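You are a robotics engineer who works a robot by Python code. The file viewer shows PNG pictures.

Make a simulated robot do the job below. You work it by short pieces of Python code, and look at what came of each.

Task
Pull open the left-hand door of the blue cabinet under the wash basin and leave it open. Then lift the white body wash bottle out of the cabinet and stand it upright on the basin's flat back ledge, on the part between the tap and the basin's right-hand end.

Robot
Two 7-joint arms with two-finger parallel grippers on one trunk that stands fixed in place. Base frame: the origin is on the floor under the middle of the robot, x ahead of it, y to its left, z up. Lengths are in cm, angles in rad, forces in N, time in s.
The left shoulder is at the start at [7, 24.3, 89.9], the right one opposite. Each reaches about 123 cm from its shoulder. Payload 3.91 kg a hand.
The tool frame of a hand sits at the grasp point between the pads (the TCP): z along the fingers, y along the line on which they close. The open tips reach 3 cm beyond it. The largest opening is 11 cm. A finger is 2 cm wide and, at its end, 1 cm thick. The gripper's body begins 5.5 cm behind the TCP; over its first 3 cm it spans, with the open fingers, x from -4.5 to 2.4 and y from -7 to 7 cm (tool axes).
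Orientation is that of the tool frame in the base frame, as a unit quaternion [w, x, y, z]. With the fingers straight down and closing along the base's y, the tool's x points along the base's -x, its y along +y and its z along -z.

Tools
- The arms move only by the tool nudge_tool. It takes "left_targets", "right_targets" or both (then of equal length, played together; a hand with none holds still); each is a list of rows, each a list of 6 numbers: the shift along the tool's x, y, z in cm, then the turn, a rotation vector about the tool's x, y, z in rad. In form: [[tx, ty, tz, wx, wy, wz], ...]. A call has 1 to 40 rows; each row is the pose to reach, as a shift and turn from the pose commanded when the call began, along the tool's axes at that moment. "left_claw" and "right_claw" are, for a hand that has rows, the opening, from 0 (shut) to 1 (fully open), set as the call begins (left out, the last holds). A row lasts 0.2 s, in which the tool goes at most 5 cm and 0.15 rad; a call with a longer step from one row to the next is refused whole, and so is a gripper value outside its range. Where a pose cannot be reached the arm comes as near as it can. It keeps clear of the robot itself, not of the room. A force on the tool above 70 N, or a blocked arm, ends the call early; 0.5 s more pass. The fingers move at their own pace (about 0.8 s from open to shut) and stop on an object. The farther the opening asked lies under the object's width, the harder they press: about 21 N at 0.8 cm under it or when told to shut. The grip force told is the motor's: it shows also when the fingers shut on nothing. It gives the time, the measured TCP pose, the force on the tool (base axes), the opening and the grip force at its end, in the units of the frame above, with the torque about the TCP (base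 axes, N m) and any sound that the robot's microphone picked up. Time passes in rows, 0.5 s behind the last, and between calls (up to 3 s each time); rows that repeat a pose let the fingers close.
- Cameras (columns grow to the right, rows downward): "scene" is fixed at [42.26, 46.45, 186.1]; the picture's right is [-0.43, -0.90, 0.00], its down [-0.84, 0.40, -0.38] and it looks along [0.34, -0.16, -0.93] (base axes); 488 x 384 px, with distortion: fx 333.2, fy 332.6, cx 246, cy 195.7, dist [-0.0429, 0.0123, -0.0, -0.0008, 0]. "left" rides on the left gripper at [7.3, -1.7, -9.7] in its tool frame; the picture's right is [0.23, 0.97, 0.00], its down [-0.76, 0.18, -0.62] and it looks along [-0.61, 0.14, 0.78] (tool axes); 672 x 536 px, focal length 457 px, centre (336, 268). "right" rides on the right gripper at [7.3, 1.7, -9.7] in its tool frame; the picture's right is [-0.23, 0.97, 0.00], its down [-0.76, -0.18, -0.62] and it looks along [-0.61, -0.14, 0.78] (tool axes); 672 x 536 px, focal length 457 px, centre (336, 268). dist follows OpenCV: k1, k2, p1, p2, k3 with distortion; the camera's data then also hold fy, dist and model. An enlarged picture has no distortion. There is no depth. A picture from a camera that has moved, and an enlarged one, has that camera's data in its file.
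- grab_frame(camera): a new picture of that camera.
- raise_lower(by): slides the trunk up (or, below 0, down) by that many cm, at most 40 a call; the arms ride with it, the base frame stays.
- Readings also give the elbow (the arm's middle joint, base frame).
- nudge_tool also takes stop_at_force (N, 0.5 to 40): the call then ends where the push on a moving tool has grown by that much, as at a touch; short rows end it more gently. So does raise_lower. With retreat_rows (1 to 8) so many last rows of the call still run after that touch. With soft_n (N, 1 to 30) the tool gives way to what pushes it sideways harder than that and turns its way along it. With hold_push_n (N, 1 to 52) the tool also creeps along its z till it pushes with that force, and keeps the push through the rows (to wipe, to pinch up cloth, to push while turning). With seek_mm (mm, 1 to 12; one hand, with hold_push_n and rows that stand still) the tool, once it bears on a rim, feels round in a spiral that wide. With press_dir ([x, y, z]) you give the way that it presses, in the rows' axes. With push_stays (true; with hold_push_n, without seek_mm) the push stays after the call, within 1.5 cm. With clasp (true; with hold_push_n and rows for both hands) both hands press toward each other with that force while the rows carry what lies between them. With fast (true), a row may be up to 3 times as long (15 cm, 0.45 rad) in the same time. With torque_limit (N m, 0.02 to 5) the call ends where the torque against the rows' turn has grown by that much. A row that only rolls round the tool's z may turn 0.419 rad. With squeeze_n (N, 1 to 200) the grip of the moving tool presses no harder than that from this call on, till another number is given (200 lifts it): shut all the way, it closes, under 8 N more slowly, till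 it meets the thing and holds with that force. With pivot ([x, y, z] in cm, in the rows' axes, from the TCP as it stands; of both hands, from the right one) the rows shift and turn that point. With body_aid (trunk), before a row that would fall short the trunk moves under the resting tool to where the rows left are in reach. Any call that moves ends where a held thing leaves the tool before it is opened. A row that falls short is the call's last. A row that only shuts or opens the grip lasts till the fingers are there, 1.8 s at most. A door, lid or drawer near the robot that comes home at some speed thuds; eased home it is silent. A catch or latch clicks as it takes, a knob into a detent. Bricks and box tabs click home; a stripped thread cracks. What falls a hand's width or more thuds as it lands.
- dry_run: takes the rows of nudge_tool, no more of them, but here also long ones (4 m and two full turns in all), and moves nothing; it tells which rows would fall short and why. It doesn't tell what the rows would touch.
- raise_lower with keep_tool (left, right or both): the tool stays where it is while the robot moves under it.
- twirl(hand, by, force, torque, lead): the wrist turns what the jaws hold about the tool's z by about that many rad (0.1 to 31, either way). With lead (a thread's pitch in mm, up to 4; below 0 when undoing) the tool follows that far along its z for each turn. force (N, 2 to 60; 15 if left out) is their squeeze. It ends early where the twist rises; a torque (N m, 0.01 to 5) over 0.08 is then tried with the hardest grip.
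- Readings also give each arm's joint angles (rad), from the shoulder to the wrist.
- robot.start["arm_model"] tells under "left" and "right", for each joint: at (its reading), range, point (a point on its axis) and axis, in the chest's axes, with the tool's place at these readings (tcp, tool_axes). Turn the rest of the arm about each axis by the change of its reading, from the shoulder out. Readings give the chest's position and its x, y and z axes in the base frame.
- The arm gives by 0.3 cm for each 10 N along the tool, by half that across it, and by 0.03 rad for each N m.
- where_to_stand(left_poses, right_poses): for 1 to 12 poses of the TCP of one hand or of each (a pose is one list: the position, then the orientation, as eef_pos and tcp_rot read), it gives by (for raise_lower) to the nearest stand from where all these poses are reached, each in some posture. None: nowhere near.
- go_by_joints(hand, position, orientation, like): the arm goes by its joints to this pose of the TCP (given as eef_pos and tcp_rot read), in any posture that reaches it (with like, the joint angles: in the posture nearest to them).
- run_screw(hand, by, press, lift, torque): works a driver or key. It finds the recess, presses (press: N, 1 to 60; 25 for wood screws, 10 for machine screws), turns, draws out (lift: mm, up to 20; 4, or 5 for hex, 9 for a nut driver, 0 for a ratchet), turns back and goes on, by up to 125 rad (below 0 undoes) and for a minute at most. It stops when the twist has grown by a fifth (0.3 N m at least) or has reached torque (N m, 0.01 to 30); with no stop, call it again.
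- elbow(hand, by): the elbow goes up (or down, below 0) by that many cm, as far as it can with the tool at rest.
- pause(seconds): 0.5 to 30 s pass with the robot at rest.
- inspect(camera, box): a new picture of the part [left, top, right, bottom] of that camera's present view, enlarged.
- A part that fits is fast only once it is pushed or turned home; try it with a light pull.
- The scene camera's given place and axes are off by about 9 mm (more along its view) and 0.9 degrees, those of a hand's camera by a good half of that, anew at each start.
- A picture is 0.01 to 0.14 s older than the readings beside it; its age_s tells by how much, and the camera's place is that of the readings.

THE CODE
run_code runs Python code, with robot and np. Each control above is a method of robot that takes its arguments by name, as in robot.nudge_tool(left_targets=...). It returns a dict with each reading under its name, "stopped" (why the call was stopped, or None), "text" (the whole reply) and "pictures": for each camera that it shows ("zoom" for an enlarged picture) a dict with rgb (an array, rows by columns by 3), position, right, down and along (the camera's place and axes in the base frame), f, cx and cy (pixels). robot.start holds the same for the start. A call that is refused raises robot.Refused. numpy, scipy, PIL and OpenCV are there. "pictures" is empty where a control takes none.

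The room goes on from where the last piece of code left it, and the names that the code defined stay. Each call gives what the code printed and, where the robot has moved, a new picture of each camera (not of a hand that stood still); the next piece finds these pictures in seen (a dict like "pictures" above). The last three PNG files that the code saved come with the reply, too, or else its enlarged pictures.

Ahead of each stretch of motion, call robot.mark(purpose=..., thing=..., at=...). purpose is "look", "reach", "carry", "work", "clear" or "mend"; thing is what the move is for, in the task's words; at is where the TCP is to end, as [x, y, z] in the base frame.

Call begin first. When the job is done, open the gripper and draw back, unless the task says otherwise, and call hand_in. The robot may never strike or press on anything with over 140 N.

Request:
begin()

```text
The code runs in /workdir/runs/start0.
time_s: 0.0
left_eef_pos: [19.93, 62.87, 109.49]
left_tcp_rot: [0.0, 0.0, 1.0, -0.001]
left_ft_force: [0.6, 0.3, -0.1]
left_torque: [0.02, 0.01, -0.01]
left_gripper_width: 10.99
left_grip_force: 0.0
left_joint angles: [2.213, -0.077, 1.038, 2.154, -2.405, -1.62, -2.278]
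left_elbow: [49.0, 23.33, 123.8]
right_eef_pos: [80.06, 5.94, 108.63]
right_tcp_rot: [0.0, 0.0, 1.0, -0.002]
right_ft_force: [-0.3, 0.0, 0.3]
right_torque: [-0.02, 0.02, -0.02]
right_gripper_width: 10.98
right_grip_force: 0.0
right_joint angles: [1.862, 0.243, -1.244, 1.312, 1.756, -2.012, 1.159]
right_elbow: [57.74, -33.84, 106.2]
trunk travel left (down, up): [-34.4, 59.6]
chest position: [0.85, 0.19, 89.78]
chest axes: [[1.0, -0.0002, -0.0092], [0.0002, 1.0, -0.0016], [0.0092, 0.0016, 1.0]]
at 0 s; pictures: scene, right, left
```

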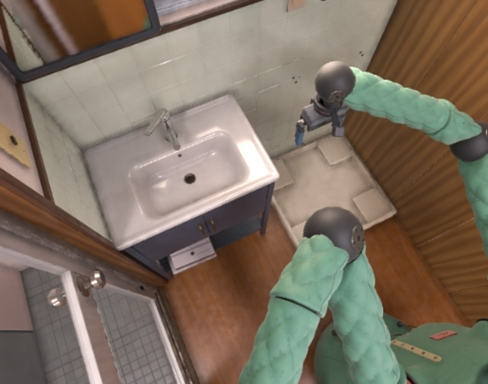

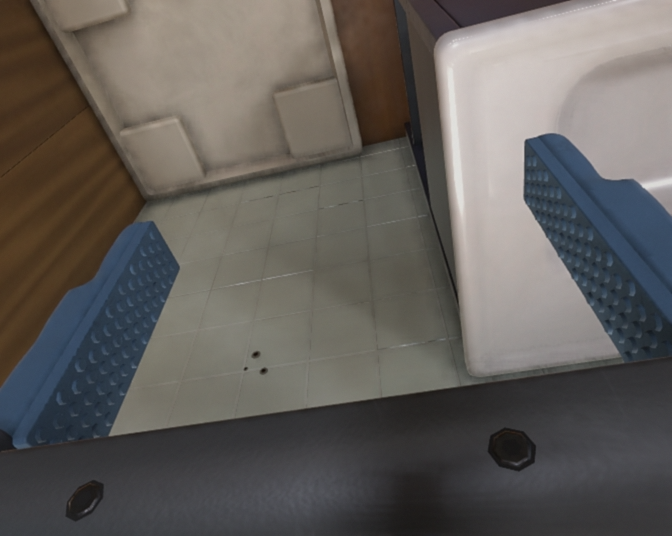

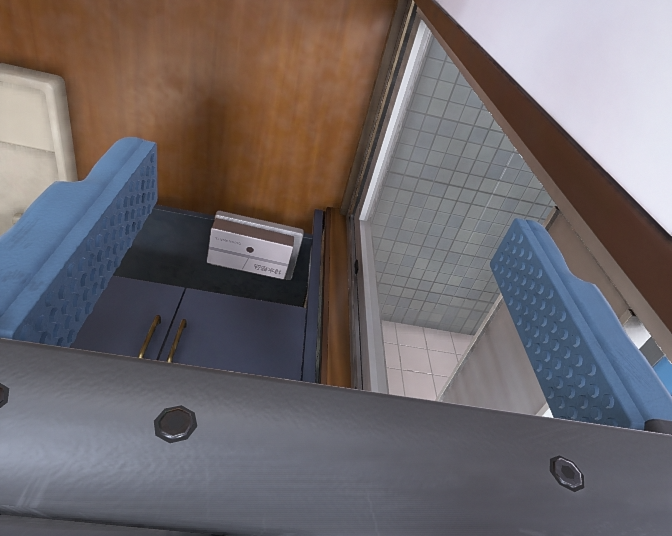

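```python
import numpy as np, json
from PIL import Image
print(robot.start.keys())
print(robot.start['arm_model'])
for k,v in robot.start['pictures'].items():
    print(k,{a:b for a,b in v.items() if a!='rgb'})
z1=robot.inspect(camera='scene',box=[70,80,300,290])
Image.fromarray(z1['pictures']['zoom']['rgb']).save('z1.png')
print({a:b for a,b in z1['pictures']['zoom'].items() if a!='rgb'}, z1['pictures']['zoom']['rgb'].shape)
z2=robot.inspect(camera='left',box=[60,170,380,420])
Image.fromarray(z2['pictures']['zoom']['rgb']).save('z2.png')
```

```text
dict_keys(['stopped', 'text', 'time_s', 'left_eef_pos', 'left_tcp_rot', 'left_ft_force', 'left_torque', 'left_gripper_width', 'left_grip_force', 'left_joint angles', 'left_elbow', 'right_eef_pos', 'right_tcp_rot', 'right_ft_force', 'right_torque', 'right_gripper_width', 'right_grip_force', 'right_joint angles', 'right_elbow', 'trunk travel left (down, up)', 'chest position', 'chest axes', 'pictures', 'arm_model'])
{'left': {'at': [2.21343, -0.07662, 1.03812, 2.15374, -2.40506, -1.61932, -2.27818], 'range': [[-1.15192, 2.96706], [-0.40143, 2.56563], [-2.56563, 2.56563], [0.03491, 2.51327], [-2.86234, 2.86234], [-2.00713, 2.00713], [-3.00197, 3.00197]], 'point': [[6.17, 15.44, 0.16], [6.17, 24.11, 0.17], [19.03, 22.85, 9.98], [48.09, 23.1, 34.53], [39.65, 36.74, 37.93], [17.59, 62.51, 39.24], [17.68, 62.52, 33.74]], 'axis': [[0.0, -1.0, -0.0016], [-0.6066, -0.0013, 0.795], [-0.7926, 0.0775, -0.6047], [-0.5535, -0.5074, 0.6604], [0.6498, -0.7592, -0.0387], [0.76, 0.6498, 0.0145], [-0.0173, -0.002, 0.9998]], 'slides': [False, False, False, False, False, False, False], 'tcp': [17.92, 62.55, 20.25], 'tool_axes': [[-0.9999, 0.0, -0.0173], [0.0, 1.0, 0.002], [0.0173, 0.002, -0.9998]]}, 'right': {'at': [1.86174, 0.2419, -1.24477, 1.31284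, 1.75667, -2.01254, 1.15838], 'range': [[-1.15192, 2.96706], [-0.40143, 2.56563], [-2.56563, 2.56563], [0.03491, 2.51327], [-2.86234, 2.86234], [-2.00713, 2.00713], [-3.00197, 3.00197]], 'point': [[6.17, -15.73, 0.11], [6.17, -24.39, 0.09], [21.22, -28.29, 4.74], [56.79, -33.96, 16.99], [65.66, -22.47, 24.61], [77.7, 5.62, 39.39], [77.8, 5.63, 33.89]], 'axis': [[0.0, -1.0, -0.0016], [0.2957, 0.0015, -0.9553], [0.9275, -0.24, 0.2867], [-0.3534, -0.3124, 0.8818], [0.3546, 0.8275, 0.4353], [0.916, -0.4008, 0.0156], [0.0178, 0.0017, -0.9998]], 'slides': [False, False, False, False, False, False, False], 'tcp': [78.04, 5.65, 20.39], 'tool_axes': [[-0.9998, -0.0001, -0.0178], [-0.0002, 1.0, 0.0017], [0.0178, 0.0017, -0.9998]]}}
scene {'position': array([ 42.26,  46.45, 186.1 ]), 'right': array([-0.4323, -0.9017,  0.    ]), 'down': array([-0.8359,  0.4008, -0.3751]), 'along': array([ 0.3382, -0.1622, -0.927 ]), 'f': 333.2, 'cx': 246.0, 'cy': 195.7, 'fy': 332.6, 'dist': array([-0.0429,  0.0123, -0.    , -0.0008,  0.    ]), 'model': 'radial', 'age_s': 0.1}
right {'position': array([ 72.7 ,   7.88, 118.55]), 'right': array([ 0.2273,  0.9738, -0.0017]), 'down': array([ 0.7613, -0.1766,  0.6239]), 'along': array([ 0.6073, -0.143 , -0.7815]), 'f': 456.9, 'cx': 336.0, 'cy': 268.0, 'age_s': 0.028}
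left {'position': array([ 12.75,  61.28, 119.16]), 'right': array([-2.266e-01,  9.740e-01,  6.000e-04]), 'down': array([0.7621, 0.1768, 0.6229]), 'along': array([ 0.6065,  0.1416, -0.7824]), 'f': 456.9, 'cx': 336.0, 'cy': 268.0, 'age_s': 0.022}
{'position': array([ 42.26,  46.45, 186.1 ]), 'right': array([-0.4323, -0.9017,  0.    ]), 'down': array([-0.8359,  0.4008, -0.3751]), 'along': array([ 0.3382, -0.1622, -0.927 ]), 'f': 601.7, 'cx': 355.9, 'cy': 212.3, 'age_s': 0.1} (385, 488, 3)
at 0 s; pictures: z1.png, z2.png
```

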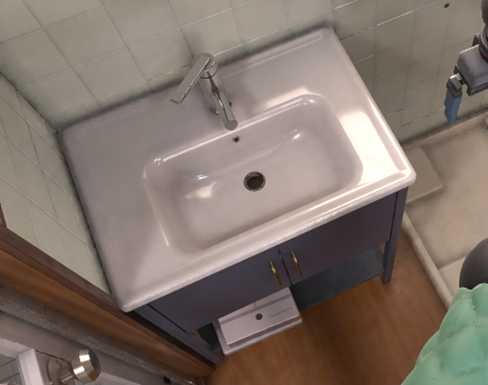

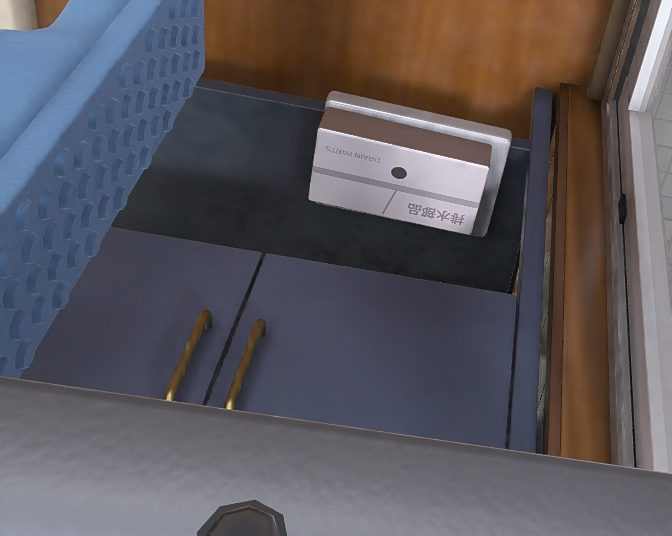

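```python
import cv2
from scipy.spatial.transform import Rotation as Rot
def ray(c,u,v):
    if 'dist' in c:
        K=np.array([[c['f'],0,c['cx']],[0,c['fy'],c['cy']],[0,0,1]])
        x,y=cv2.undistortPoints(np.array([[[u,v]]],float),K,np.array(c['dist']))[0,0]
    else:
        x=(u-c['cx'])/c['f']; y=(v-c['cy'])/c['f']
    d=np.array(c['along'])+x*np.array(c['right'])+y*np.array(c['down'])
    return np.array(c['position'],float), d/np.linalg.norm(d)
def tri(*obs):
    A=np.zeros((3,3));b=np.zeros(3);R=[]
    for c,u,v in obs:
        p,d=ray(c,u,v);M=np.eye(3)-np.outer(d,d);A+=M;b+=M@p;R.append((p,M))
    X=np.linalg.solve(A,b)
    return X.round(2),[round(float(np.linalg.norm(M@(X-p))),2) for p,M in R]
def onplane(c,u,v,ax,val):
    p,d=ray(c,u,v);t=(val-p[ax])/d[ax];return (p+t*d).round(2)
def proj(c,X):
    d=np.array(X,float)-c['position'];z=d@c['along'];x=d@c['right']/z;y=d@c['down']/z
    if 'dist' in c:
        k1,k2,p1,p2,k3=c['dist'];r2=x*x+y*y;s=1+k1*r2+k2*r2*r2
        x,y=x*s+2*p1*x*y+p2*(r2+2*x*x),y*s+p1*(r2+2*y*y)+2*p2*x*y
    return np.array([c['cx']+c['f']*x,c['cy']+c.get('fy',c['f'])*y])
def zoom(cam,box,name,scale=2):
    z=robot.inspect(camera=cam,box=box)['pictures']['zoom']
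    im=Image.fromarray(z['rgb'])
    if scale!=1:
        im=im.resize((im.width*scale,im.height*scale),Image.BICUBIC)
        z=dict(z);z['f']*=scale;z['cx']=(z['cx']+.5)*scale-.5;z['cy']=(z['cy']+.5)*scale-.5;z['rgb']=np.array(im)
    im.save(name);return z
S0=robot.start['pictures']
sA=zoom('scene',[160,190,260,280],'a.png')
sB=zoom('scene',[140,80,290,200],'b.png')
lA=zoom('left',[100,270,220,370],'c.png',1)
```

```text
at 0 s; pictures: a.png, b.png, c.png
```

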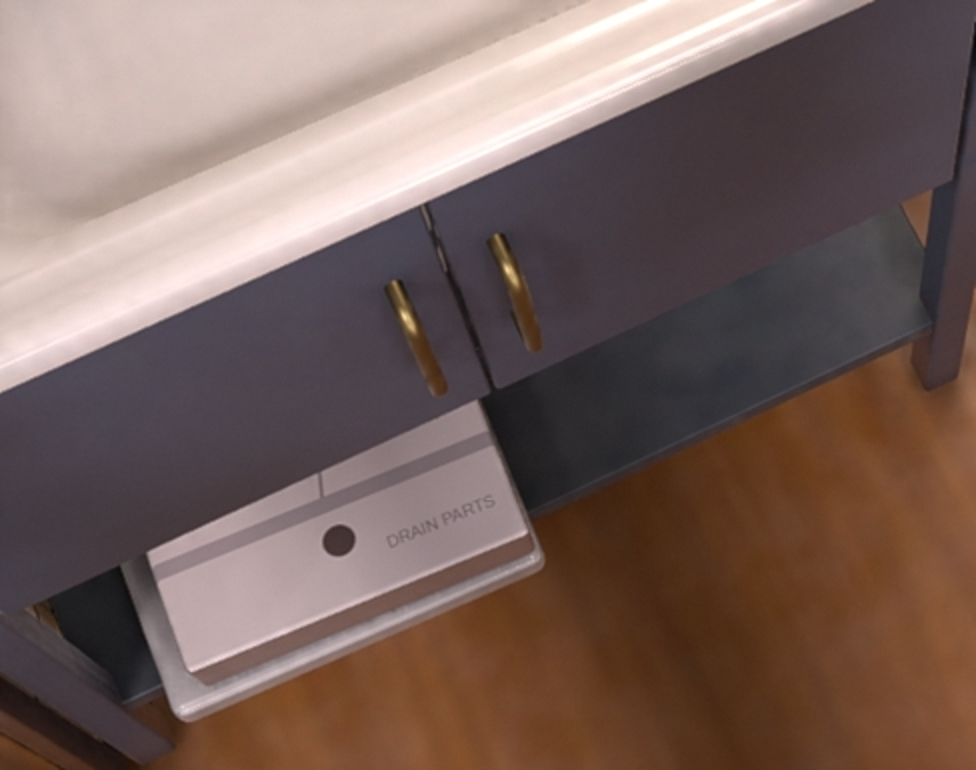

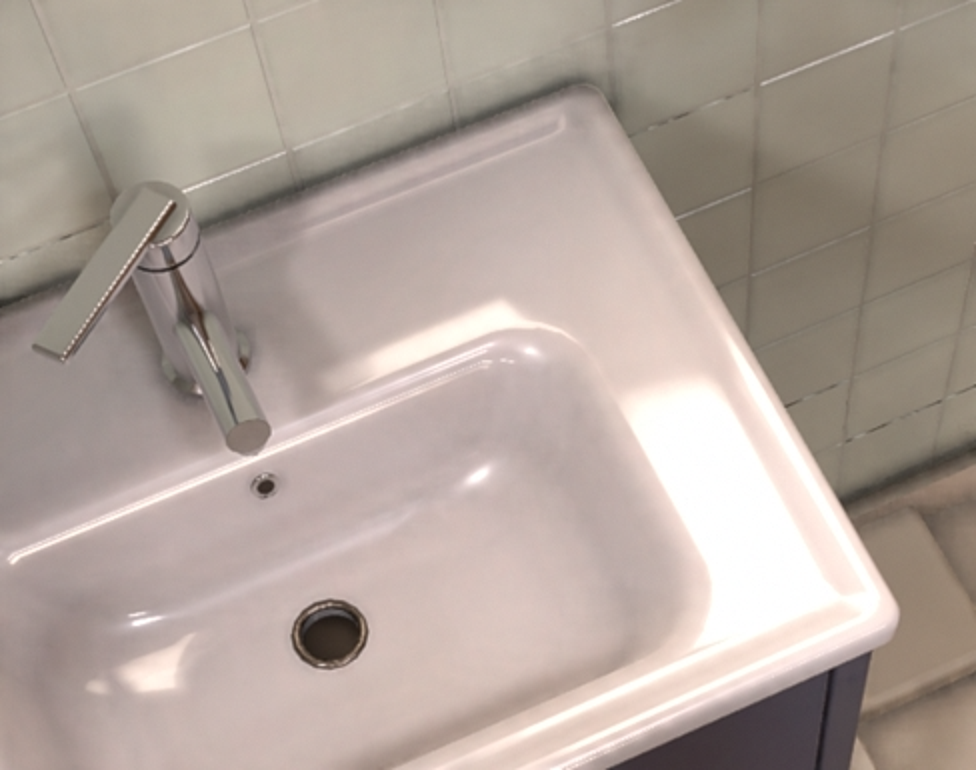

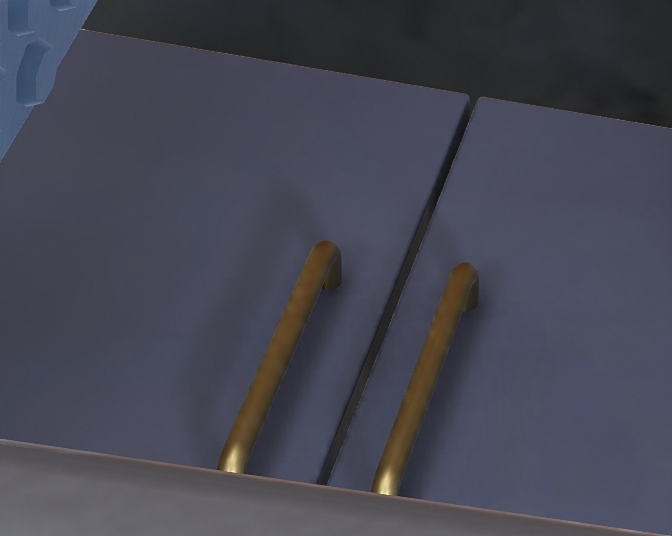

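```python
Z2=z2['pictures']['zoom'];Z1=z1['pictures']['zoom']
print('door gap bottom',tri((sA,493,391),(lA,474,96)))
print('L handle bottom',tri((sA,439,390),(lA,464,270)))
print('R handle bottom',tri((sA,535,346),(lA,325,248)))
print('L handle top bend',tri((sA,409,322),(lA,385,490)))
print('R handle top bend',tri((sA,513,277),(lA,232,467)))
print('box dot',tri((sA,339,540),(Z2,399,173)))
print('box corner',tri((sA,528,531),(Z2,318,127)))
print('box corner',tri((sA,189,673),(Z2,490,166)))
print('door hinge bottom',tri((sA,2,614),(Z2,516,294)))
R0=S0['right']
print('basin FR corner',tri((sB,890,630),(R0,441,37)))
print('basin BR corner',tri((sB,598,87),(R0,468,374)))
sC=zoom('scene',[90,200,210,320],'a.png')
rA=zoom('right',[380,0,672,400],'b.png',1)
sD=zoom('scene',[0,130,320,384],'c.png')
```

```text
door gap bottom (array([83.77, 44.09, 43.97]), [0.18, 0.18])
L handle bottom (array([81.55, 46.58, 55.49]), [0.17, 0.17])
R handle bottom (array([81.59, 41.61, 55.44]), [0.19, 0.19])
L handle top bend (array([81.99, 46.55, 65.43]), [0.15, 0.15])
R handle top bend (array([81.92, 41.59, 65.44]), [0.17, 0.17])
box dot (array([85.17, 55.31, 24.56]), [0.27, 0.27])
box corner (array([81.11, 45.22, 23.87]), [0.2, 0.2])
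box corner (array([81.88, 65.91, 24.2 ]), [0.32, 0.32])
door hinge bottom (array([83.86, 70.76, 43.73]), [0.07, 0.07])
basin FR corner (array([82.95, 14.21, 77.85]), [0.07, 0.07])
basin BR corner (array([122.58,  13.86,  80.77]), [0.38, 0.38])
at 0 s; pictures: a.png, b.png, c.png
```

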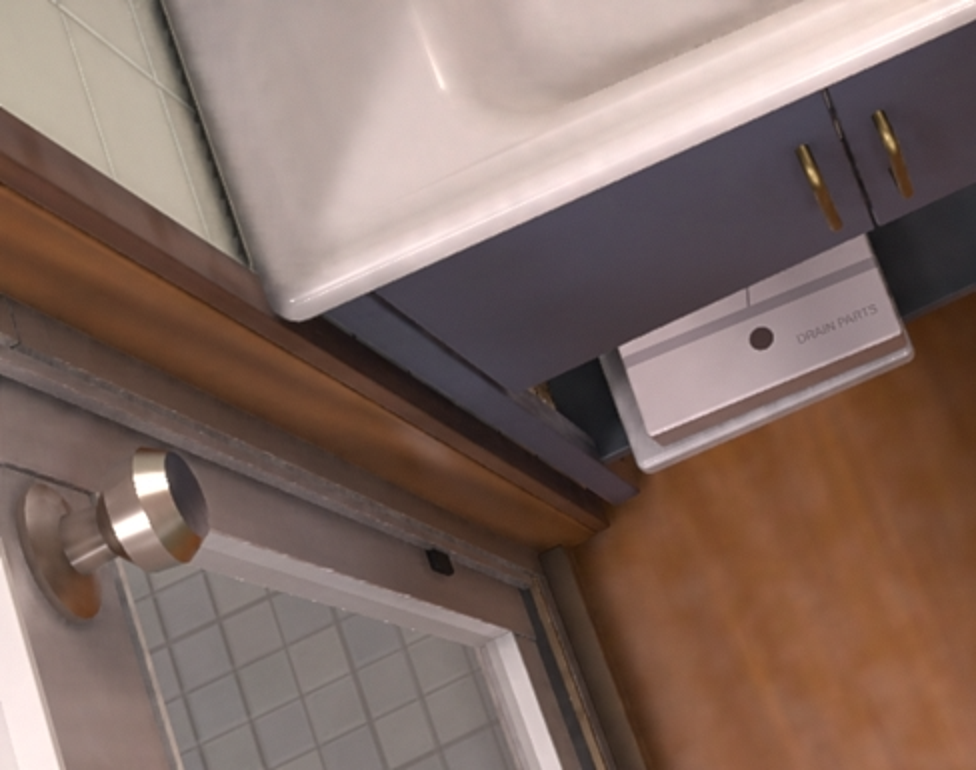

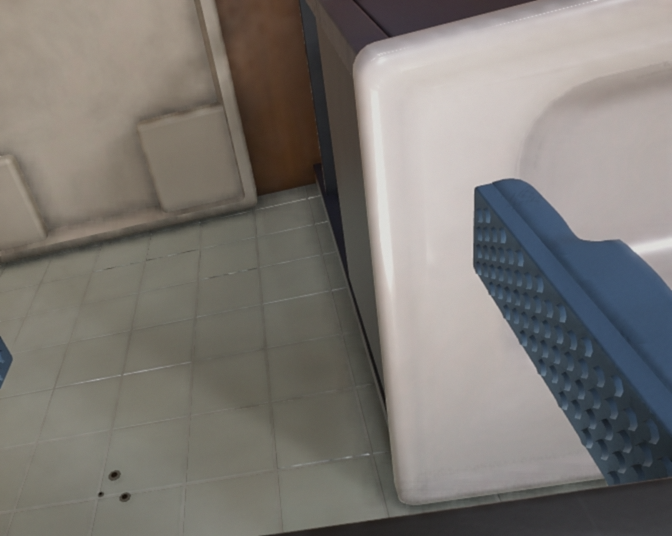

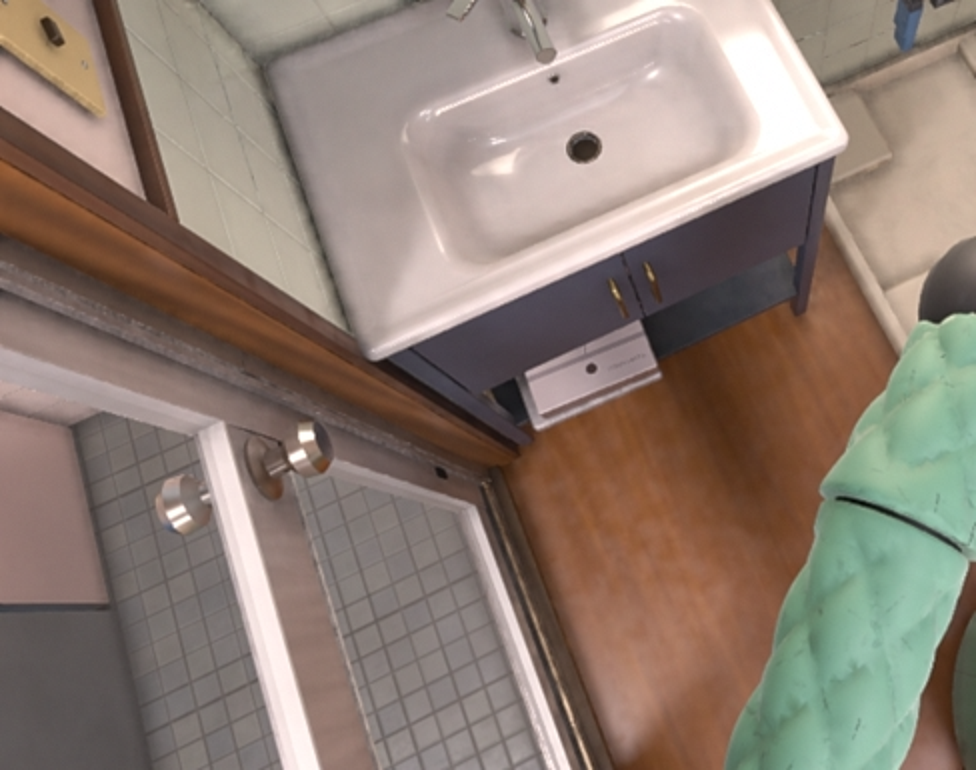

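```python
L0=S0['left']
print('black thing',tri((sC,440,562),(Z2,623,208)))
print('frame foot',tri((sC,608,528),(Z2,567,85)), onplane(sC,608,528,2,0))
print('frame foot2',onplane(sC,570,548,2,0),onplane(Z2,587,98,2,0))
print('leg foot',onplane(sC,637,492,2,0),onplane(Z2,535,89,2,0))
print('glass corner',tri((sC,513,633),(L0,361,221)))
print('sill',onplane(sC,668,768,2,0),onplane(sD,615,768,2,0),onplane(L0,398,0,2,0),onplane(L0,341,207,2,0))
for y in (72,74,76,78): print('knob if y',y,onplane(sC,188,497,1,y))
for y in (80,82): print('knob rose if y',y,onplane(sC,60,550,1,y))
for z in (78,79,80):
    print(z,'basin FL',onplane(sC,290,315,2,z),'BL',onplane(sD,268,66,2,z),'FR',onplane(sB,890,620,2,z),'BR',onplane(sB,598,87,2,z),'tap base',onplane(sB,206,358,2,z))
g=zoom('scene',[280,50,380,160],'a.png')
lB=zoom('left',[330,0,672,420],'b.png',1)
sE=zoom('scene',[0,0,320,200],'c.png')
```

```text
black thing (array([77.91, 81.31, 32.99]), [0.28, 0.28])
frame foot (array([81.7 , 74.9 ,  1.91]), [0.69, 0.69]) [82.03 74.5   0.  ]
frame foot2 [81.87 78.03  0.  ] [84.41 79.13  0.  ]
leg foot [83.8  71.16  0.  ] [84.63 71.48  0.  ]
glass corner (array([73.85, 81.59, 18.76]), [0.64, 0.64])
sill [61.7  76.86  0.  ] [28.14 78.04  0.  ] [26.12 78.94  0.  ] [81.9  78.99 -0.  ]
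knob if y 72 [ 66.97  72.   106.75]
knob if y 74 [ 68.9   74.   100.54]
knob if y 76 [70.84 76.   94.33]
knob if y 78 [72.77 78.   88.12]
knob rose if y 80 [69.8  80.   98.29]
knob rose if y 82 [71.44 82.   93.05]
78 basin FL [82.64 73.83 78.  ] BL [124.01  74.37  78.  ] FR [83.52 13.97 78.  ] BR [124.32  13.32  78.  ] tap base [116.34  42.64  78.  ]
79 basin FL [82.27 73.58 79.  ] BL [123.26  74.11  79.  ] FR [83.13 14.27 79.  ] BR [123.56  13.63  79.  ] tap base [115.66  42.68  79.  ]
80 basin FL [81.89 73.32 80.  ] BL [122.5   73.85  80.  ] FR [82.75 14.57 80.  ] BR [122.8   13.93  80.  ] tap base [114.97  42.71  80.  ]
at 0 s; pictures: a.png, b.png, c.png
```

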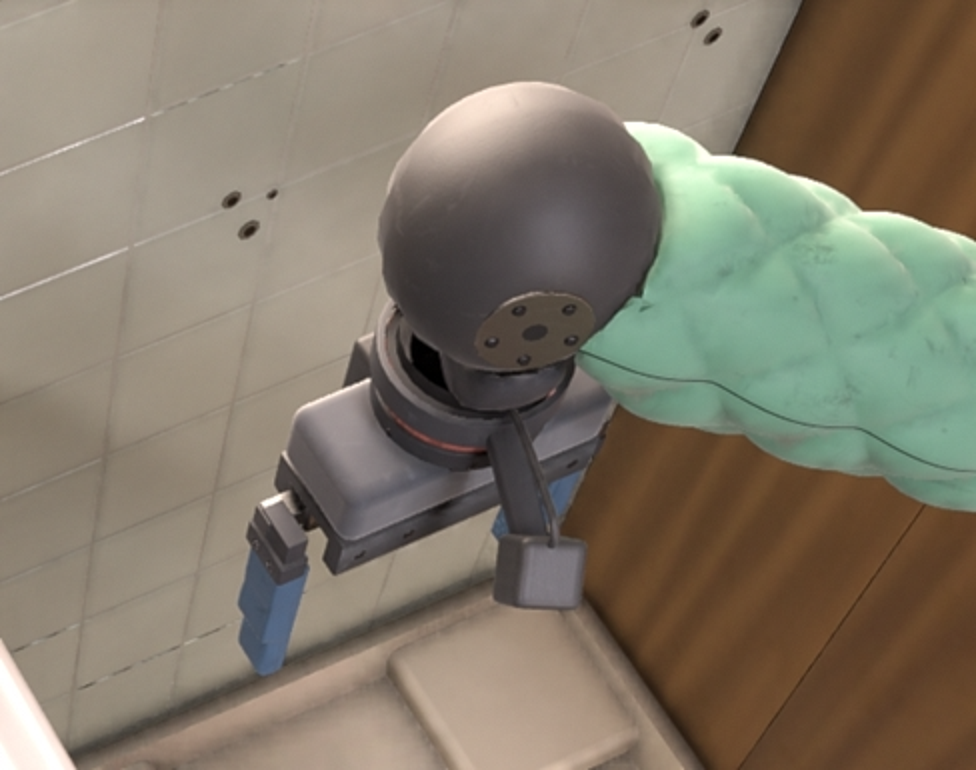

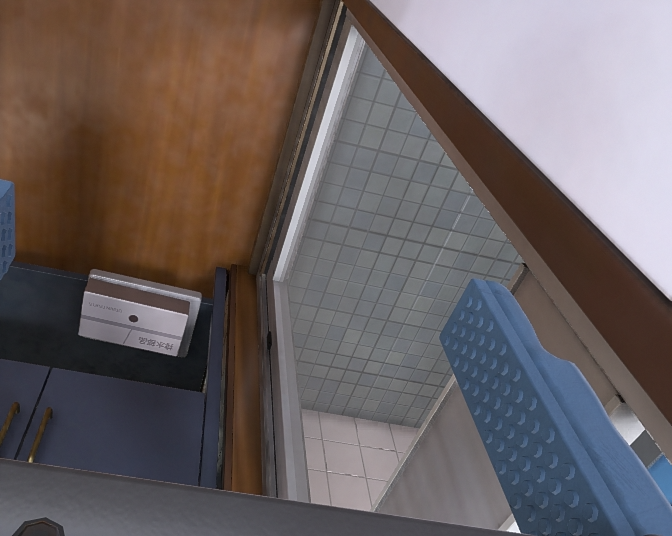

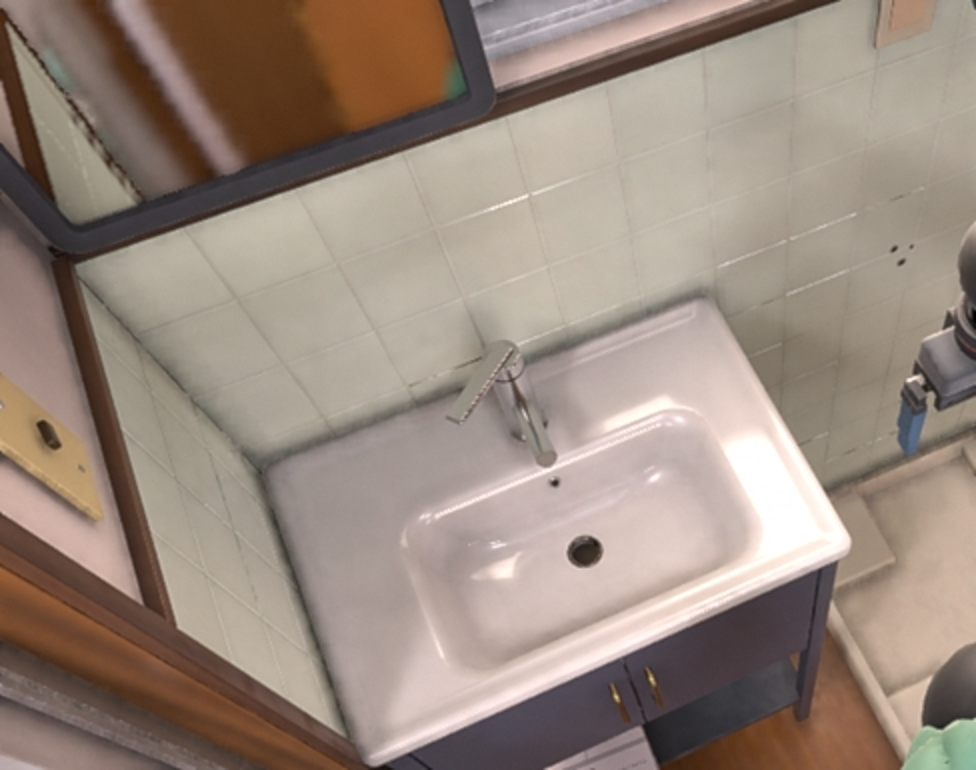

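```python
from scipy.optimize import least_squares
AM=robot.start['arm_model']
CP=np.array(robot.start['chest position']);CA=np.array(robot.start['chest axes']).T
def fk(q,hand='left',cp=None,ca=None):
    cp=CP if cp is None else cp; ca=CA if ca is None else ca
    m=AM[hand];R=np.eye(3);t=np.zeros(3);pts=[]
    for i in range(7):
        p=np.array(m['point'][i]);a=np.array(m['axis'][i]);a/=np.linalg.norm(a)
        pts.append(R@p+t)
        Ri=Rot.from_rotvec(a*(q[i]-m['at'][i])).as_matrix()
        t=R@(p-Ri@p)+t;R=R@Ri
    tcp=R@np.array(m['tcp'])+t;T=R@np.array(m['tool_axes']).T
    return cp+ca@tcp,ca@T,[cp+ca@p for p in pts]
q0=np.array(robot.start['left_joint angles'])
print(fk(q0))
def Rq(q): return Rot.from_quat([q[1],q[2],q[3],q[0]]).as_matrix()
def qR(R):
    x,y,z,w=Rot.from_matrix(R).as_quat();return [float(w),float(x),float(y),float(z)]
def ori(yaw,pitch,roll=0):
    # degrees; yaw to the left, pitch downwards; roll 0 = camera on top
    B=np.array([[0,0,1],[0,-1,0],[1,0,0]],float)
    return Rot.from_euler('ZY',[yaw,pitch],degrees=True).as_matrix()@B@Rot.from_euler('z',roll,degrees=True).as_matrix()
lim=np.array(AM['left']['range'])
def ik(P,R,qi,w=0.01,cp=None):
    def f(q):
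        p,T,_=fk(q,cp=cp);return np.r_[p-P,30*Rot.from_matrix(R.T@T).as_rotvec(),w*(q-qi)]
    s=least_squares(f,np.clip(qi,lim[:,0]+1e-3,lim[:,1]-1e-3),bounds=(lim[:,0],lim[:,1]))
    return s.x,np.linalg.norm(s.fun[:6])
np.set_printoptions(precision=2,suppress=True,linewidth=160)
rng=np.random.default_rng(0)
for name,P,R in [('handle',[80.3,46.6,61],ori(0,10)),('inside',[96,57,56],ori(10,0)),('ledge',[116,27,90],ori(0,0))]:
    sol=[]
    for i in range(30):
        q,e=ik(np.array(P),R,rng.uniform(lim[:,0],lim[:,1]))
        if e<0.1: sol.append(np.r_[q,fk(q)[2][3]])
    print(name);print(np.array(sorted(sol,key=lambda s:s[-1])))
```

```text
(array([ 18.99040307,  62.74326877, 109.7629434 ]), array([[-1.00005755e+00,  1.04682975e-04,  8.30045110e-03],
       [ 5.61895582e-05,  1.00000329e+00,  9.95432381e-05],
       [-8.29921766e-03,  1.01742575e-04, -9.99960809e-01]]), [array([ 7.02456 , 15.629022, 89.858532]), array([ 7.02638434, 24.299038  , 89.85466002]), array([19.98017061, 23.04601453, 99.54251046]), array([ 49.27635851,  23.31481658, 123.81252389]), array([ 40.87217602,  36.96181664, 127.27325087]), array([ 18.8313387 ,  62.73936486, 128.75601425]), array([ 18.871831  ,  62.73891165, 123.25517806])])
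handle
[[  0.17   0.22   0.28   1.96  -2.66   0.81  -0.24  19.68  36.97  38.69]
 [  0.16   0.29   0.23   1.96   0.46  -0.77   3.    18.6   40.46  39.42]
 [  0.33  -0.13   0.57   1.96  -2.63   1.01  -0.7   27.64  19.01  40.  ]
 [  0.13   0.43   0.13   1.96  -2.75   0.71   0.07  16.91  47.25  41.75]
 [  0.11   0.61   0.     1.96  -2.86   0.64   0.37  15.72  55.36  46.29]
 [  0.11   0.61   0.     1.96  -2.86   0.64   0.37  15.72  55.36  46.29]
 [  0.59  -0.4    0.91   1.96   0.46  -1.19   2.06  37.07   5.86  48.67]
 [  0.59  -0.4    0.91   1.96   0.46  -1.19   2.06  37.07   5.86  48.67]
 [  0.59  -0.4    0.91   1.96  -2.69   1.19  -1.09  37.07   5.86  48.67]
 [  0.18   0.95  -0.31   1.96  -0.02  -0.6   -2.15  16.48  67.51  58.52]
 [  0.42   1.16  -0.7    1.96  -0.24  -0.63  -1.69  19.35  72.97  69.42]
 [  0.53   1.2   -0.84   1.96   2.86   0.64   1.55  20.27  73.76  72.05]
 [  0.53   1.2   -0.84   1.96   2.86   0.64   1.55  20.27  73.76  72.05]
 [  1.     1.28  -1.41   1.96  -0.39  -0.7   -1.32  23.46  75.    79.96]
 [  1.68  -0.4    2.23   1.96   0.01  -1.47   0.97  57.9    5.86  93.16]
 [  1.87   1.15  -2.49   1.96   2.64   0.86   2.27  31.15  72.64  94.31]
 [ -1.15   2.08   0.48   1.96  -0.51  -0.91  -0.75  33.7   70.77  98.12]
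 [ -1.15   2.08   0.48   1.96   2.63   0.91   2.39  33.7   70.77  98.12]
 [ -1.06   2.2    0.3    1.96   2.62   0.98   2.54  37.28  67.39 102.81]]
inside
[[ 0.41  0.25  0.26  1.43 -2.63  0.35 -0.36 31.17 38.79 43.53]
 [ 0.39  0.33  0.18  1.43  0.38 -0.31  3.   30.02 42.25 44.17]
 [ 0.39  0.38  0.12  1.43 -2.86  0.3   0.03 29.36 44.58 44.82]
 [ 0.68 -0.17  0.88  1.43  0.72 -0.69  1.87 42.69 18.12 49.5 ]
 [ 0.39  0.6  -0.17  1.43  2.86  0.3   0.89 27.63 54.39 49.75]
 [ 0.83 -0.26  1.13  1.43  0.67 -0.81  1.67 47.22 13.7  55.06]
 [ 0.9  -0.29  1.25  1.43 -2.5   0.86 -1.57 49.3  12.26 58.13]
 [ 0.52  0.85 -0.57  1.43  2.49  0.43  1.61 28.28 63.42 58.92]
 [ 0.97  1.04 -1.35  1.43  2.42  0.66  2.13 32.83 68.97 73.2 ]
 [ 1.01  1.04 -1.4   1.43  2.42  0.67  2.16 33.22 69.07 74.09]
 [ 1.14  1.04 -1.61  1.43 -0.71 -0.72 -0.9  34.66 69.19 77.18]
 [ 1.16  1.04 -1.63  1.43  2.44  0.73  2.25 34.82 69.18 77.51]
 [ 1.19  1.04 -1.67  1.43  2.44  0.74  2.27 35.17 69.14 78.21]
 [ 1.26  1.04 -1.77  1.43  2.45  0.76  2.31 35.92 69.02 79.65]
 [ 1.41 -0.26  2.    1.43  0.36 -1.12  1.02 59.2  13.55 79.8 ]
 [ 1.33  1.03 -1.88  1.43 -0.68 -0.79 -0.78 36.8  68.78 81.28]
 [ 1.36  1.02 -1.93  1.43  2.47  0.8   2.38 37.24 68.63 82.06]
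 [ 1.47 -0.23  2.1   1.43  0.32 -1.14  0.95 59.92 14.95 82.5 ]
 [ 1.44  1.   -2.06  1.43 -0.66 -0.83 -0.7  38.45 68.1  84.12]
 [ 1.72  0.01  2.57  1.43  0.06 -1.22  0.55 60.93 26.94 95.02]
 [ 1.72  0.01  2.57  1.43  0.06 -1.22  0.55 60.93 26.94 95.02]]
ledge
[[  1.06  -0.24   0.45   1.2    0.04  -0.64   2.6   54.84  12.94  66.98]
 [  1.18  -0.4    0.8    1.2    0.03  -0.65   2.25  55.05   5.6   73.04]
 [  1.18  -0.4    0.8    1.2    0.03  -0.65   2.25  55.05   5.6   73.04]
 [  1.18  -0.4    0.8    1.2    0.03  -0.65   2.25  55.05   5.6   73.04]
 [  1.18  -0.4    0.8    1.2    0.03  -0.65   2.25  55.05   5.6   73.04]
 [  1.18   0.47  -0.8    1.2    0.04  -0.6   -2.27  53.83  46.25  73.54]
 [  1.31   0.55  -1.07   1.2    0.02  -0.6   -2.02  53.72  49.63  79.05]
 [  1.33   0.56  -1.11   1.2    0.02  -0.6   -1.97  53.7   50.09  80.1 ]
 [  1.41   0.58  -1.26   1.2    0.02  -0.6   -1.84  53.67  51.12  83.22]
 [  1.51   0.6   -1.46   1.2    0.01  -0.6   -1.67  53.64  51.89  87.62]
 [  1.64   0.6   -1.69   1.2   -0.    -0.6   -1.47  53.63  51.86  92.6 ]
 [  1.68   0.6   -1.77   1.2   -0.01  -0.6   -1.41  53.63  51.66  94.13]
 [  1.92   0.5   -2.24   1.2   -0.03  -0.6   -0.98  53.73  47.81 104.17]]
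at 0 s; pictures: none, as the robot has not moved
```

```python
from scipy.spatial.transform import Slerp
cmdP=np.array(robot.start['left_eef_pos']);cmdR=Rq(robot.start['left_tcp_rot'])
def rows(poses,P=None,R=None):
    P=cmdP if P is None else P;R=cmdR if R is None else R
    return [[float(x) for x in np.r_[R.T@(np.array(p)-P),Rot.from_matrix(R.T@r).as_rotvec()]] for p,r in poses]
def sim(poses,q,cp=None,pr=3):
    out=[]
    for i,(p,r) in enumerate(poses):
        q,e=ik(np.array(p),r,q,w=0.05,cp=cp);pts=fk(q,cp=cp)[2];out.append(q)
        if i%pr==0 or i==len(poses)-1: print(i,np.array(p),q,'el',pts[3],'wr',pts[5],round(e,2))
    return out
Ppre=np.array([70,46.6,61.]);Rpre=ori(0,0)
for qg in ([0.11,0.7,-0.1,2.1,0.2,-0.64,-2.6],[0.2,0.1,0.4,2.1,-2.63,0.9,-0.4]):
    qg,e=ik(Ppre,Rpre,np.array(qg));print('goal',qg,e)
    for s in np.linspace(0,1,11):
        p,T,pts=fk(q0+(qg-q0)*s);print(round(s,1),p,'z',T[:,2],'x',T[:,0],'el',pts[3],'wr',pts[5])
rv=Rot.from_matrix(cmdR.T@Rpre).as_rotvec();print(rv)
for sg in (1,-1):
    r_=rv if sg==1 else rv-2*np.pi*rv/np.linalg.norm(rv)
    poses=[(cmdP+(Ppre-cmdP)*s,cmdR@Rot.from_rotvec(r_*s).as_matrix()) for s in np.linspace(0,1,25)[1:]]
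    sim(poses,q0)
    d=robot.dry_run(left_targets=rows(poses));print(d)
```

```text
goal [-0.15  0.6   0.12  2.13  0.09 -0.44 -2.61] 1.812597519257801e-06
0.0 [ 18.99  62.74 109.76] z [ 0.01  0.   -1.  ] x [-1.    0.   -0.01] el [ 49.28  23.31 123.81] wr [ 18.83  62.74 128.76]
0.1 [ 21.26  68.11 109.29] z [-0.13  0.29 -0.95] x [-0.99 -0.06  0.12] el [ 55.88  26.81 113.23] wr [ 23.77  62.55 127.27]
0.2 [ 23.8   72.71 110.66] z [-0.28  0.57 -0.77] x [-0.96 -0.11  0.26] el [ 59.66  30.26 101.38] wr [ 29.11  61.87 125.32]
0.3 [ 27.9   75.84 113.33] z [-0.37  0.79 -0.48] x [-0.9  -0.17  0.4 ] el [60.42 33.66 89.04] wr [ 34.88  60.74 122.51]
0.4 [ 34.49  76.94 115.92] z [-0.34  0.93 -0.13] x [-0.82 -0.22  0.53] el [58.14 37.01 77.01] wr [ 40.9   59.24 118.41]
0.5 [ 43.6   75.75 116.52] z [-0.17  0.96  0.2 ] x [-0.72 -0.26  0.64] el [53.04 40.29 66.06] wr [ 46.77  57.42 112.67]
0.6 [ 54.15  72.31 113.37] z [0.12 0.89 0.44] x [-0.62 -0.28  0.73] el [45.52 43.48 56.86] wr [ 51.9   55.38 105.07]
0.7 [ 64.13  67.   105.45] z [0.45 0.73 0.52] x [-0.51 -0.26  0.82] el [36.18 46.59 49.96] wr [55.57 53.18 95.63]
0.8 [71.22 60.45 92.99] z [0.75 0.5  0.44] x [-0.38 -0.21  0.9 ] el [25.68 49.6  45.69] wr [57.04 50.93 84.69]
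0.9 [73.49 53.41 77.44] z [0.94 0.25 0.24] x [-0.22 -0.12  0.97] el [14.78 52.5  44.22] wr [55.66 48.71 72.85]
1.0 [70.  46.6 61. ] z [ 1.  0. -0.] x [-0.  0.  1.] el [ 4.22 55.3  45.47] wr [51.01 46.6  61.  ]
goal [ 0.    0.09  0.42  2.13 -2.44  0.69 -0.49] 2.508448128079187e-06
0.0 [ 18.99  62.74 109.76] z [ 0.01  0.   -1.  ] x [-1.    0.   -0.01] el [ 49.28  23.31 123.81] wr [ 18.83  62.74 128.76]
0.1 [ 18.68  65.65 109.96] z [-0.36  0.2  -0.91] x [-0.92 -0.24  0.31] el [ 55.61  24.1  113.9 ] wr [ 25.48  61.77 127.26]
0.2 [ 19.65  67.79 112.21] z [-0.66  0.38 -0.65] x [-0.74 -0.47  0.48] el [ 59.66  24.87 102.85] wr [ 32.17  60.63 124.57]
0.3 [ 23.08  68.93 115.48] z [-0.82  0.51 -0.27] x [-0.57 -0.67  0.49] el [61.21 25.63 91.18] wr [ 38.67  59.33 120.54]
0.4 [ 29.51  68.89 118.22] z [-0.8   0.58  0.16] x [-0.48 -0.78  0.4 ] el [60.19 26.38 79.44] wr [ 44.68  57.89 115.11]
0.5 [ 38.67  67.61 118.7 ] z [-0.59  0.59  0.55] x [-0.51 -0.8   0.32] el [56.64 27.12 68.2 ] wr [ 49.84  56.3  108.3 ]
0.6 [ 49.41  65.1  115.41] z [-0.23  0.55  0.8 ] x [-0.61 -0.73  0.33] el [50.74 27.85 58.  ] wr [ 53.78  54.58 100.21]
0.7 [ 59.93  61.49 107.49] z [0.2  0.46 0.87] x [-0.67 -0.58  0.46] el [42.77 28.57 49.32] wr [56.15 52.75 91.06]
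0.8 [68.12 57.01 94.96] z [0.6  0.33 0.73] x [-0.62 -0.38  0.69] el [33.1  29.28 42.59] wr [56.62 50.8  81.18]
0.9 [71.95 51.94 78.85] z [0.89 0.17 0.41] x [-0.38 -0.18  0.91] el [22.19 29.98 38.12] wr [54.96 48.75 70.99]
1.0 [70.  46.6 61. ] z [ 1.  0. -0.] x [-0.  0.  1.] el [10.59 30.68 36.14] wr [51.01 46.61 61.01]
[ 2.22 -0.   -2.22]
0 [ 22.02  62.19 107.47] [ 2.15 -0.07  1.08  2.15 -2.39 -1.7  -2.17] el [ 51.29  23.77 121.16] wr [ 21.93  63.98 126.38] 0.0
3 [ 28.27  60.16 101.41] [ 2.04 -0.04  1.2   2.17 -2.35 -1.93 -1.88] el [ 54.82  25.46 115.41] wr [ 27.    66.9  119.12] 0.0
6 [34.53 58.12 95.35] [ 2.11 -0.06  1.45  2.19 -2.23 -2.01 -1.45] el [ 53.28  24.7  118.13] wr [ 30.81  68.8  110.61] 0.0
9 [40.79 56.09 89.29] [ 2.21 -0.02  1.72  2.21 -2.01 -2.01 -1.03] el [ 50.9   26.7  121.61] wr [ 33.75  69.07 101.23] 0.0
12 [47.05 54.06 83.22] [ 2.22  0.04  1.94  2.24 -1.71 -2.01 -0.7 ] el [ 50.83  29.9  121.31] wr [36.31 67.38 91.47] 0.0
15 [53.31 52.02 77.16] [ 2.2   0.11  2.17  2.26 -1.37 -1.96 -0.42] el [ 51.33  33.3  119.77] wr [39.06 63.66 81.91] 0.0
18 [59.57 49.99 71.1 ] [ 2.19  0.21  2.44  2.25 -1.02 -1.85 -0.21] el [ 51.25  38.02 118.05] wr [42.54 58.17 73.07] 0.0
21 [65.83 47.96 65.04] [ 2.    0.07  2.57  2.19 -0.48 -1.9   0.19] el [ 57.25  29.97 109.45] wr [47.16 51.44 65.37] 0.0
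23 [70.  46.6 61. ] [ 1.86 -0.12  2.57  2.13 -0.06 -1.82  0.57] el [ 59.57  19.87 102.45] wr [51.01 46.61 61.01] 0.0
{'stopped': None, 'text': 'every row is in reach', 'every row is in reach': '', 'pictures': {}}
0 [ 22.02  62.19 107.47] [ 2.17 -0.14  1.08  2.21 -2.32 -1.54 -2.33] el [ 50.71  19.79 121.64] wr [ 21.94  60.47 126.39] 0.0
3 [ 28.27  60.16 101.41] [ 2.07 -0.32  1.17  2.38 -2.04 -1.32 -2.56] el [ 52.18  10.3  116.39] wr [ 27.01  53.47 119.14] 0.0
6 [34.53 58.12 95.35] [ 1.74 -0.4   1.1   2.51 -1.59 -1.37 -2.88] el [ 57.04   6.19 100.31] wr [ 30.94  47.61 110.75] 0.17
9 [40.79 56.09 89.29] [ 1.33 -0.4   0.97  2.51 -1.19 -1.52 -2.94] el [57.    5.97 79.59] wr [ 37.42  45.43 103.36] 4.12
12 [47.05 54.06 83.22] [ 0.9  -0.4   0.85  2.51 -0.72 -1.48 -2.9 ] el [48.25  5.71 59.96] wr [41.61 42.94 92.75] 5.36
15 [53.31 52.02 77.16] [ 0.52 -0.4   0.78  2.51 -0.22 -1.26 -3.  ] el [34.59  5.55 47.11] wr [41.53 41.35 81.4 ] 2.65
18 [59.57 49.99 71.1 ] [ 0.16 -0.19  0.58  2.44  0.1  -1.03 -3.  ] el [18.46 16.12 37.5 ] wr [42.54 41.81 73.08] 0.0
21 [65.83 47.96 65.04] [-0.06  0.17  0.37  2.26  0.29 -0.7  -3.  ] el [ 7.35 34.66 36.65] wr [47.16 44.48 65.37] 0.0
23 [70.  46.6 61. ] [-0.11  0.44  0.21  2.13  0.36 -0.48 -3.  ] el [ 5.07 48.07 41.18] wr [51.01 46.6  61.  ] 0.0
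{'stopped': None, 'text': 'left hand would fall short: row 7, 8, 9, 10, 11, 12, 13, 14, 15, 16, 17, 18, 19, 20, 21, 22, 23, 24 (row 7: joint 2, 4 at its end (1 is at the shoulder); short by 0.9 cm and 0.035 rad; another posture of the arm reaches the last pose; with body_aid the robot looks for a place from which the rows are in reach)', 'left hand would fall short': 'row 7, 8, 9, 10, 11, 12, 13, 14, 15, 16, 17, 18, 19, 20, 21, 22, 23, 24 (row 7: joint 2, 4 at its end (1 is at the shoulder); short by 0.9 cm and 0.035 rad; another posture of the arm reaches the last pose; with body_aid the robot looks for a place from which the rows are in reach)', 'pictures': {}}
at 0 s; pictures: scene
```

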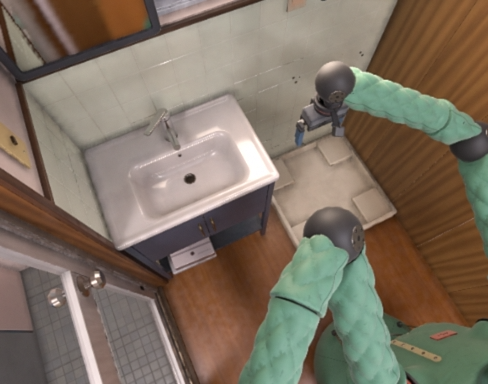

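```python
import time
GP=np.array([[0,7,3],[0,-7,3],[-4.5,8,-7],[-4.5,-8,-7],[2.4,8,-7],[2.4,-8,-7],[9.5,-1.7,-10]],float)
qg,e=ik(Ppre,Rpre,np.array([-0.15,0.6,0.12,2.13,0.09,-0.44,-2.61]))
N=14;ss=np.linspace(0,1,N+1)
def qpath(c,ss):
    c=c.reshape(3,7)
    return q0+(qg-q0)*ss[:,None]+sum(np.sin((k+1)*np.pi*ss)[:,None]*c[k] for k in range(3))
def cost(c):
    Q=qpath(c,ss);F=[fk(q) for q in Q];r=[]
    r+=list((np.diff(Q,axis=0)*1.0).ravel())
    for a,b in zip(F[:-1],F[1:]):
        r+=list((b[0]-a[0])/15);r+=list(Rot.from_matrix(a[1].T@b[1]).as_rotvec()*1.2)
    for q,(p,T,pts) in zip(Q,F):
        r.append(max(0,(p+GP@T.T)[:,1].max()-70.8)*0.5)
        r+=list(5*np.maximum(0,lim[:,0]+0.2-q));r+=list(5*np.maximum(0,q-lim[:,1]+0.2))
    return np.array(r)
t=time.time();s=least_squares(cost,np.zeros(21),max_nfev=30);print(time.time()-t,s.cost)
Q=qpath(s.x,np.linspace(0,1,29))
off=cmdP-fk(q0)[0]
path1=[]
for i,q in enumerate(Q[1:]):
    p,T,pts=fk(q);u,_,vt=np.linalg.svd(T);path1.append((p+off*(1-(i+1)/28),u@vt))
    if i%2: print(i,p,'z',T[:,2],q,'el',pts[3],'wr',pts[5],round((p+GP@T.T)[:,1].max(),1))
sim(path1,q0)
print(robot.dry_run(left_targets=rows(path1))['text'])
def steps(poses):
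    pp=[(cmdP,cmdR)]+list(poses)
    return max(np.linalg.norm(b[0]-a[0]) for a,b in zip(pp[:-1],pp[1:])),max(Rot.from_matrix(a[1].T@b[1]).magnitude() for a,b in zip(pp[:-1],pp[1:]))
print(steps(path1))
```

```text
1.4706733226776123 2.106406124583777
1 [ 24.75  62.59 106.85] z [-0.06  0.15 -0.99] [ 1.98 -0.11  0.99  2.2  -2.23 -1.62 -2.35] el [ 55.8   21.51 113.36] wr [ 25.93  59.77 125.59] 69.9
3 [ 29.85  62.58 103.54] z [-0.12  0.3  -0.94] [ 1.76 -0.14  0.94  2.25 -2.05 -1.61 -2.41] el [ 59.65  19.75 102.06] wr [ 32.19  56.82 121.49] 70.1
5 [ 34.57  62.63 100.35] z [-0.16  0.46 -0.87] [ 1.54 -0.17  0.89  2.28 -1.88 -1.6  -2.46] el [60.88 18.11 90.79] wr [ 37.59  53.89 116.94] 70.1
7 [39.26 62.6  97.36] z [-0.16  0.61 -0.78] [ 1.34 -0.19  0.82  2.3  -1.71 -1.58 -2.48] el [59.82 16.74 80.12] wr [ 42.26  51.01 112.1 ] 69.6
9 [44.06 62.32 94.32] z [-0.11  0.74 -0.66] [ 1.15 -0.2   0.75  2.31 -1.53 -1.55 -2.49] el [56.85 15.82 70.25] wr [ 46.22  48.24 106.88] 68.7
11 [48.78 61.75 90.93] z [-0.03  0.84 -0.54] [ 0.95 -0.2   0.67  2.32 -1.36 -1.5  -2.48] el [52.24 15.6  61.24] wr [ 49.3   45.72 101.11] 67.1
13 [53.11 60.88 87.07] z [ 0.1   0.91 -0.41] [ 0.76 -0.19  0.59  2.32 -1.17 -1.43 -2.46] el [46.14 16.34 53.17] wr [51.26 43.64 94.82] 64.9
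15 [56.82 59.75 82.95] z [ 0.25  0.93 -0.28] [ 0.57 -0.15  0.52  2.32 -0.98 -1.34 -2.44] el [38.81 18.3  46.36] wr [52.02 42.17 88.33] 62.9
17 [59.94 58.24 78.92] z [ 0.43  0.89 -0.17] [ 0.39 -0.08  0.46  2.32 -0.79 -1.22 -2.44] el [30.77 21.67 41.2 ] wr [51.79 41.38 82.13] 63.0
19 [62.71 56.21 75.24] z [ 0.61  0.79 -0.07] [ 0.23  0.01  0.4   2.31 -0.6  -1.08 -2.45] el [22.8  26.52 38.04] wr [51.09 41.25 76.62] 62.3
21 [65.29 53.64 71.86] z [ 0.78  0.63 -0.  ] [ 0.1   0.13  0.33  2.28 -0.42 -0.93 -2.47] el [15.78 32.73 37.03] wr [50.52 41.7  71.95] 60.7
23 [67.59 50.79 68.54] z [0.9  0.43 0.03] [-0.01  0.28  0.26  2.24 -0.24 -0.77 -2.51] el [10.34 39.99 38.07] wr [50.41 42.7  67.96] 58.3
25 [69.29 48.24 64.98] z [0.98 0.21 0.03] [-0.08  0.44  0.19  2.19 -0.07 -0.61 -2.56] el [ 6.6  47.74 40.98] wr [50.72 44.32 64.39] 55.7
27 [70.  46.6 61. ] z [ 1.  0. -0.] [-0.15  0.6   0.12  2.13  0.09 -0.44 -2.61] el [ 4.22 55.32 45.49] wr [51.01 46.6  61.  ] 54.6
0 [ 22.86  62.77 108.13] [ 2.14 -0.13  1.07  2.18 -2.33 -1.58 -2.26] el [ 51.59  20.55 120.5 ] wr [ 23.38  61.38 127.07] 0.0
3 [ 30.65  62.69 103.31] [ 1.96 -0.27  1.13  2.24 -2.16 -1.4  -2.27] el [ 55.55  13.33 111.41] wr [ 33.    56.93 121.25] 0.0
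6 [37.61 62.73 98.64] [ 1.79 -0.39  1.18  2.28 -1.97 -1.19 -2.32] el [ 56.75   6.67 102.32] wr [ 40.72  52.54 114.35] 0.0
9 [44.66 62.4  94.15] [ 1.38 -0.4   0.98  2.3  -1.65 -1.23 -2.47] el [57.48  6.   82.2 ] wr [ 46.82  48.32 106.71] 0.0
12 [51.51 61.42 88.91] [ 1.05 -0.4   0.84  2.31 -1.35 -1.19 -2.53] el [52.27  5.69 66.51] wr [50.93 44.68 97.87] 0.0
15 [57.22 59.8  82.83] [ 0.77 -0.4   0.75  2.31 -1.03 -1.04 -2.63] el [44.24  5.48 55.22] wr [52.42 42.23 88.21] 0.0
18 [61.66 57.34 76.94] [ 0.5  -0.34  0.65  2.31 -0.66 -0.91 -2.78] el [34.25  8.38 45.77] wr [51.76 41.28 79.19] 0.0
21 [65.49 53.66 71.81] [ 0.23 -0.16  0.52  2.28 -0.27 -0.81 -2.9 ] el [22.65 17.26 38.43] wr [50.72 41.72 71.89] 0.0
24 [68.64 49.45 66.78] [ 0.03  0.1   0.37  2.22  0.08 -0.68 -2.98] el [12.35 31.06 36.33] wr [50.63 43.44 66.11] 0.0
27 [70.  46.6 61. ] [-0.11  0.44  0.21  2.13  0.36 -0.48 -3.  ] el [ 5.07 48.07 41.18] wr [51.01 46.6  61.  ] 0.0
left hand would fall short: row 28 (row 28: the arm would meet the robot's body; short by 1.2 cm and 3.595 rad; another posture of the arm reaches the last pose; with body_aid the robot looks for a place from which the rows are in reach)
(np.float64(3.2317607510971453), 0.13617062709952493)
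at 0 s; pictures: scene
```

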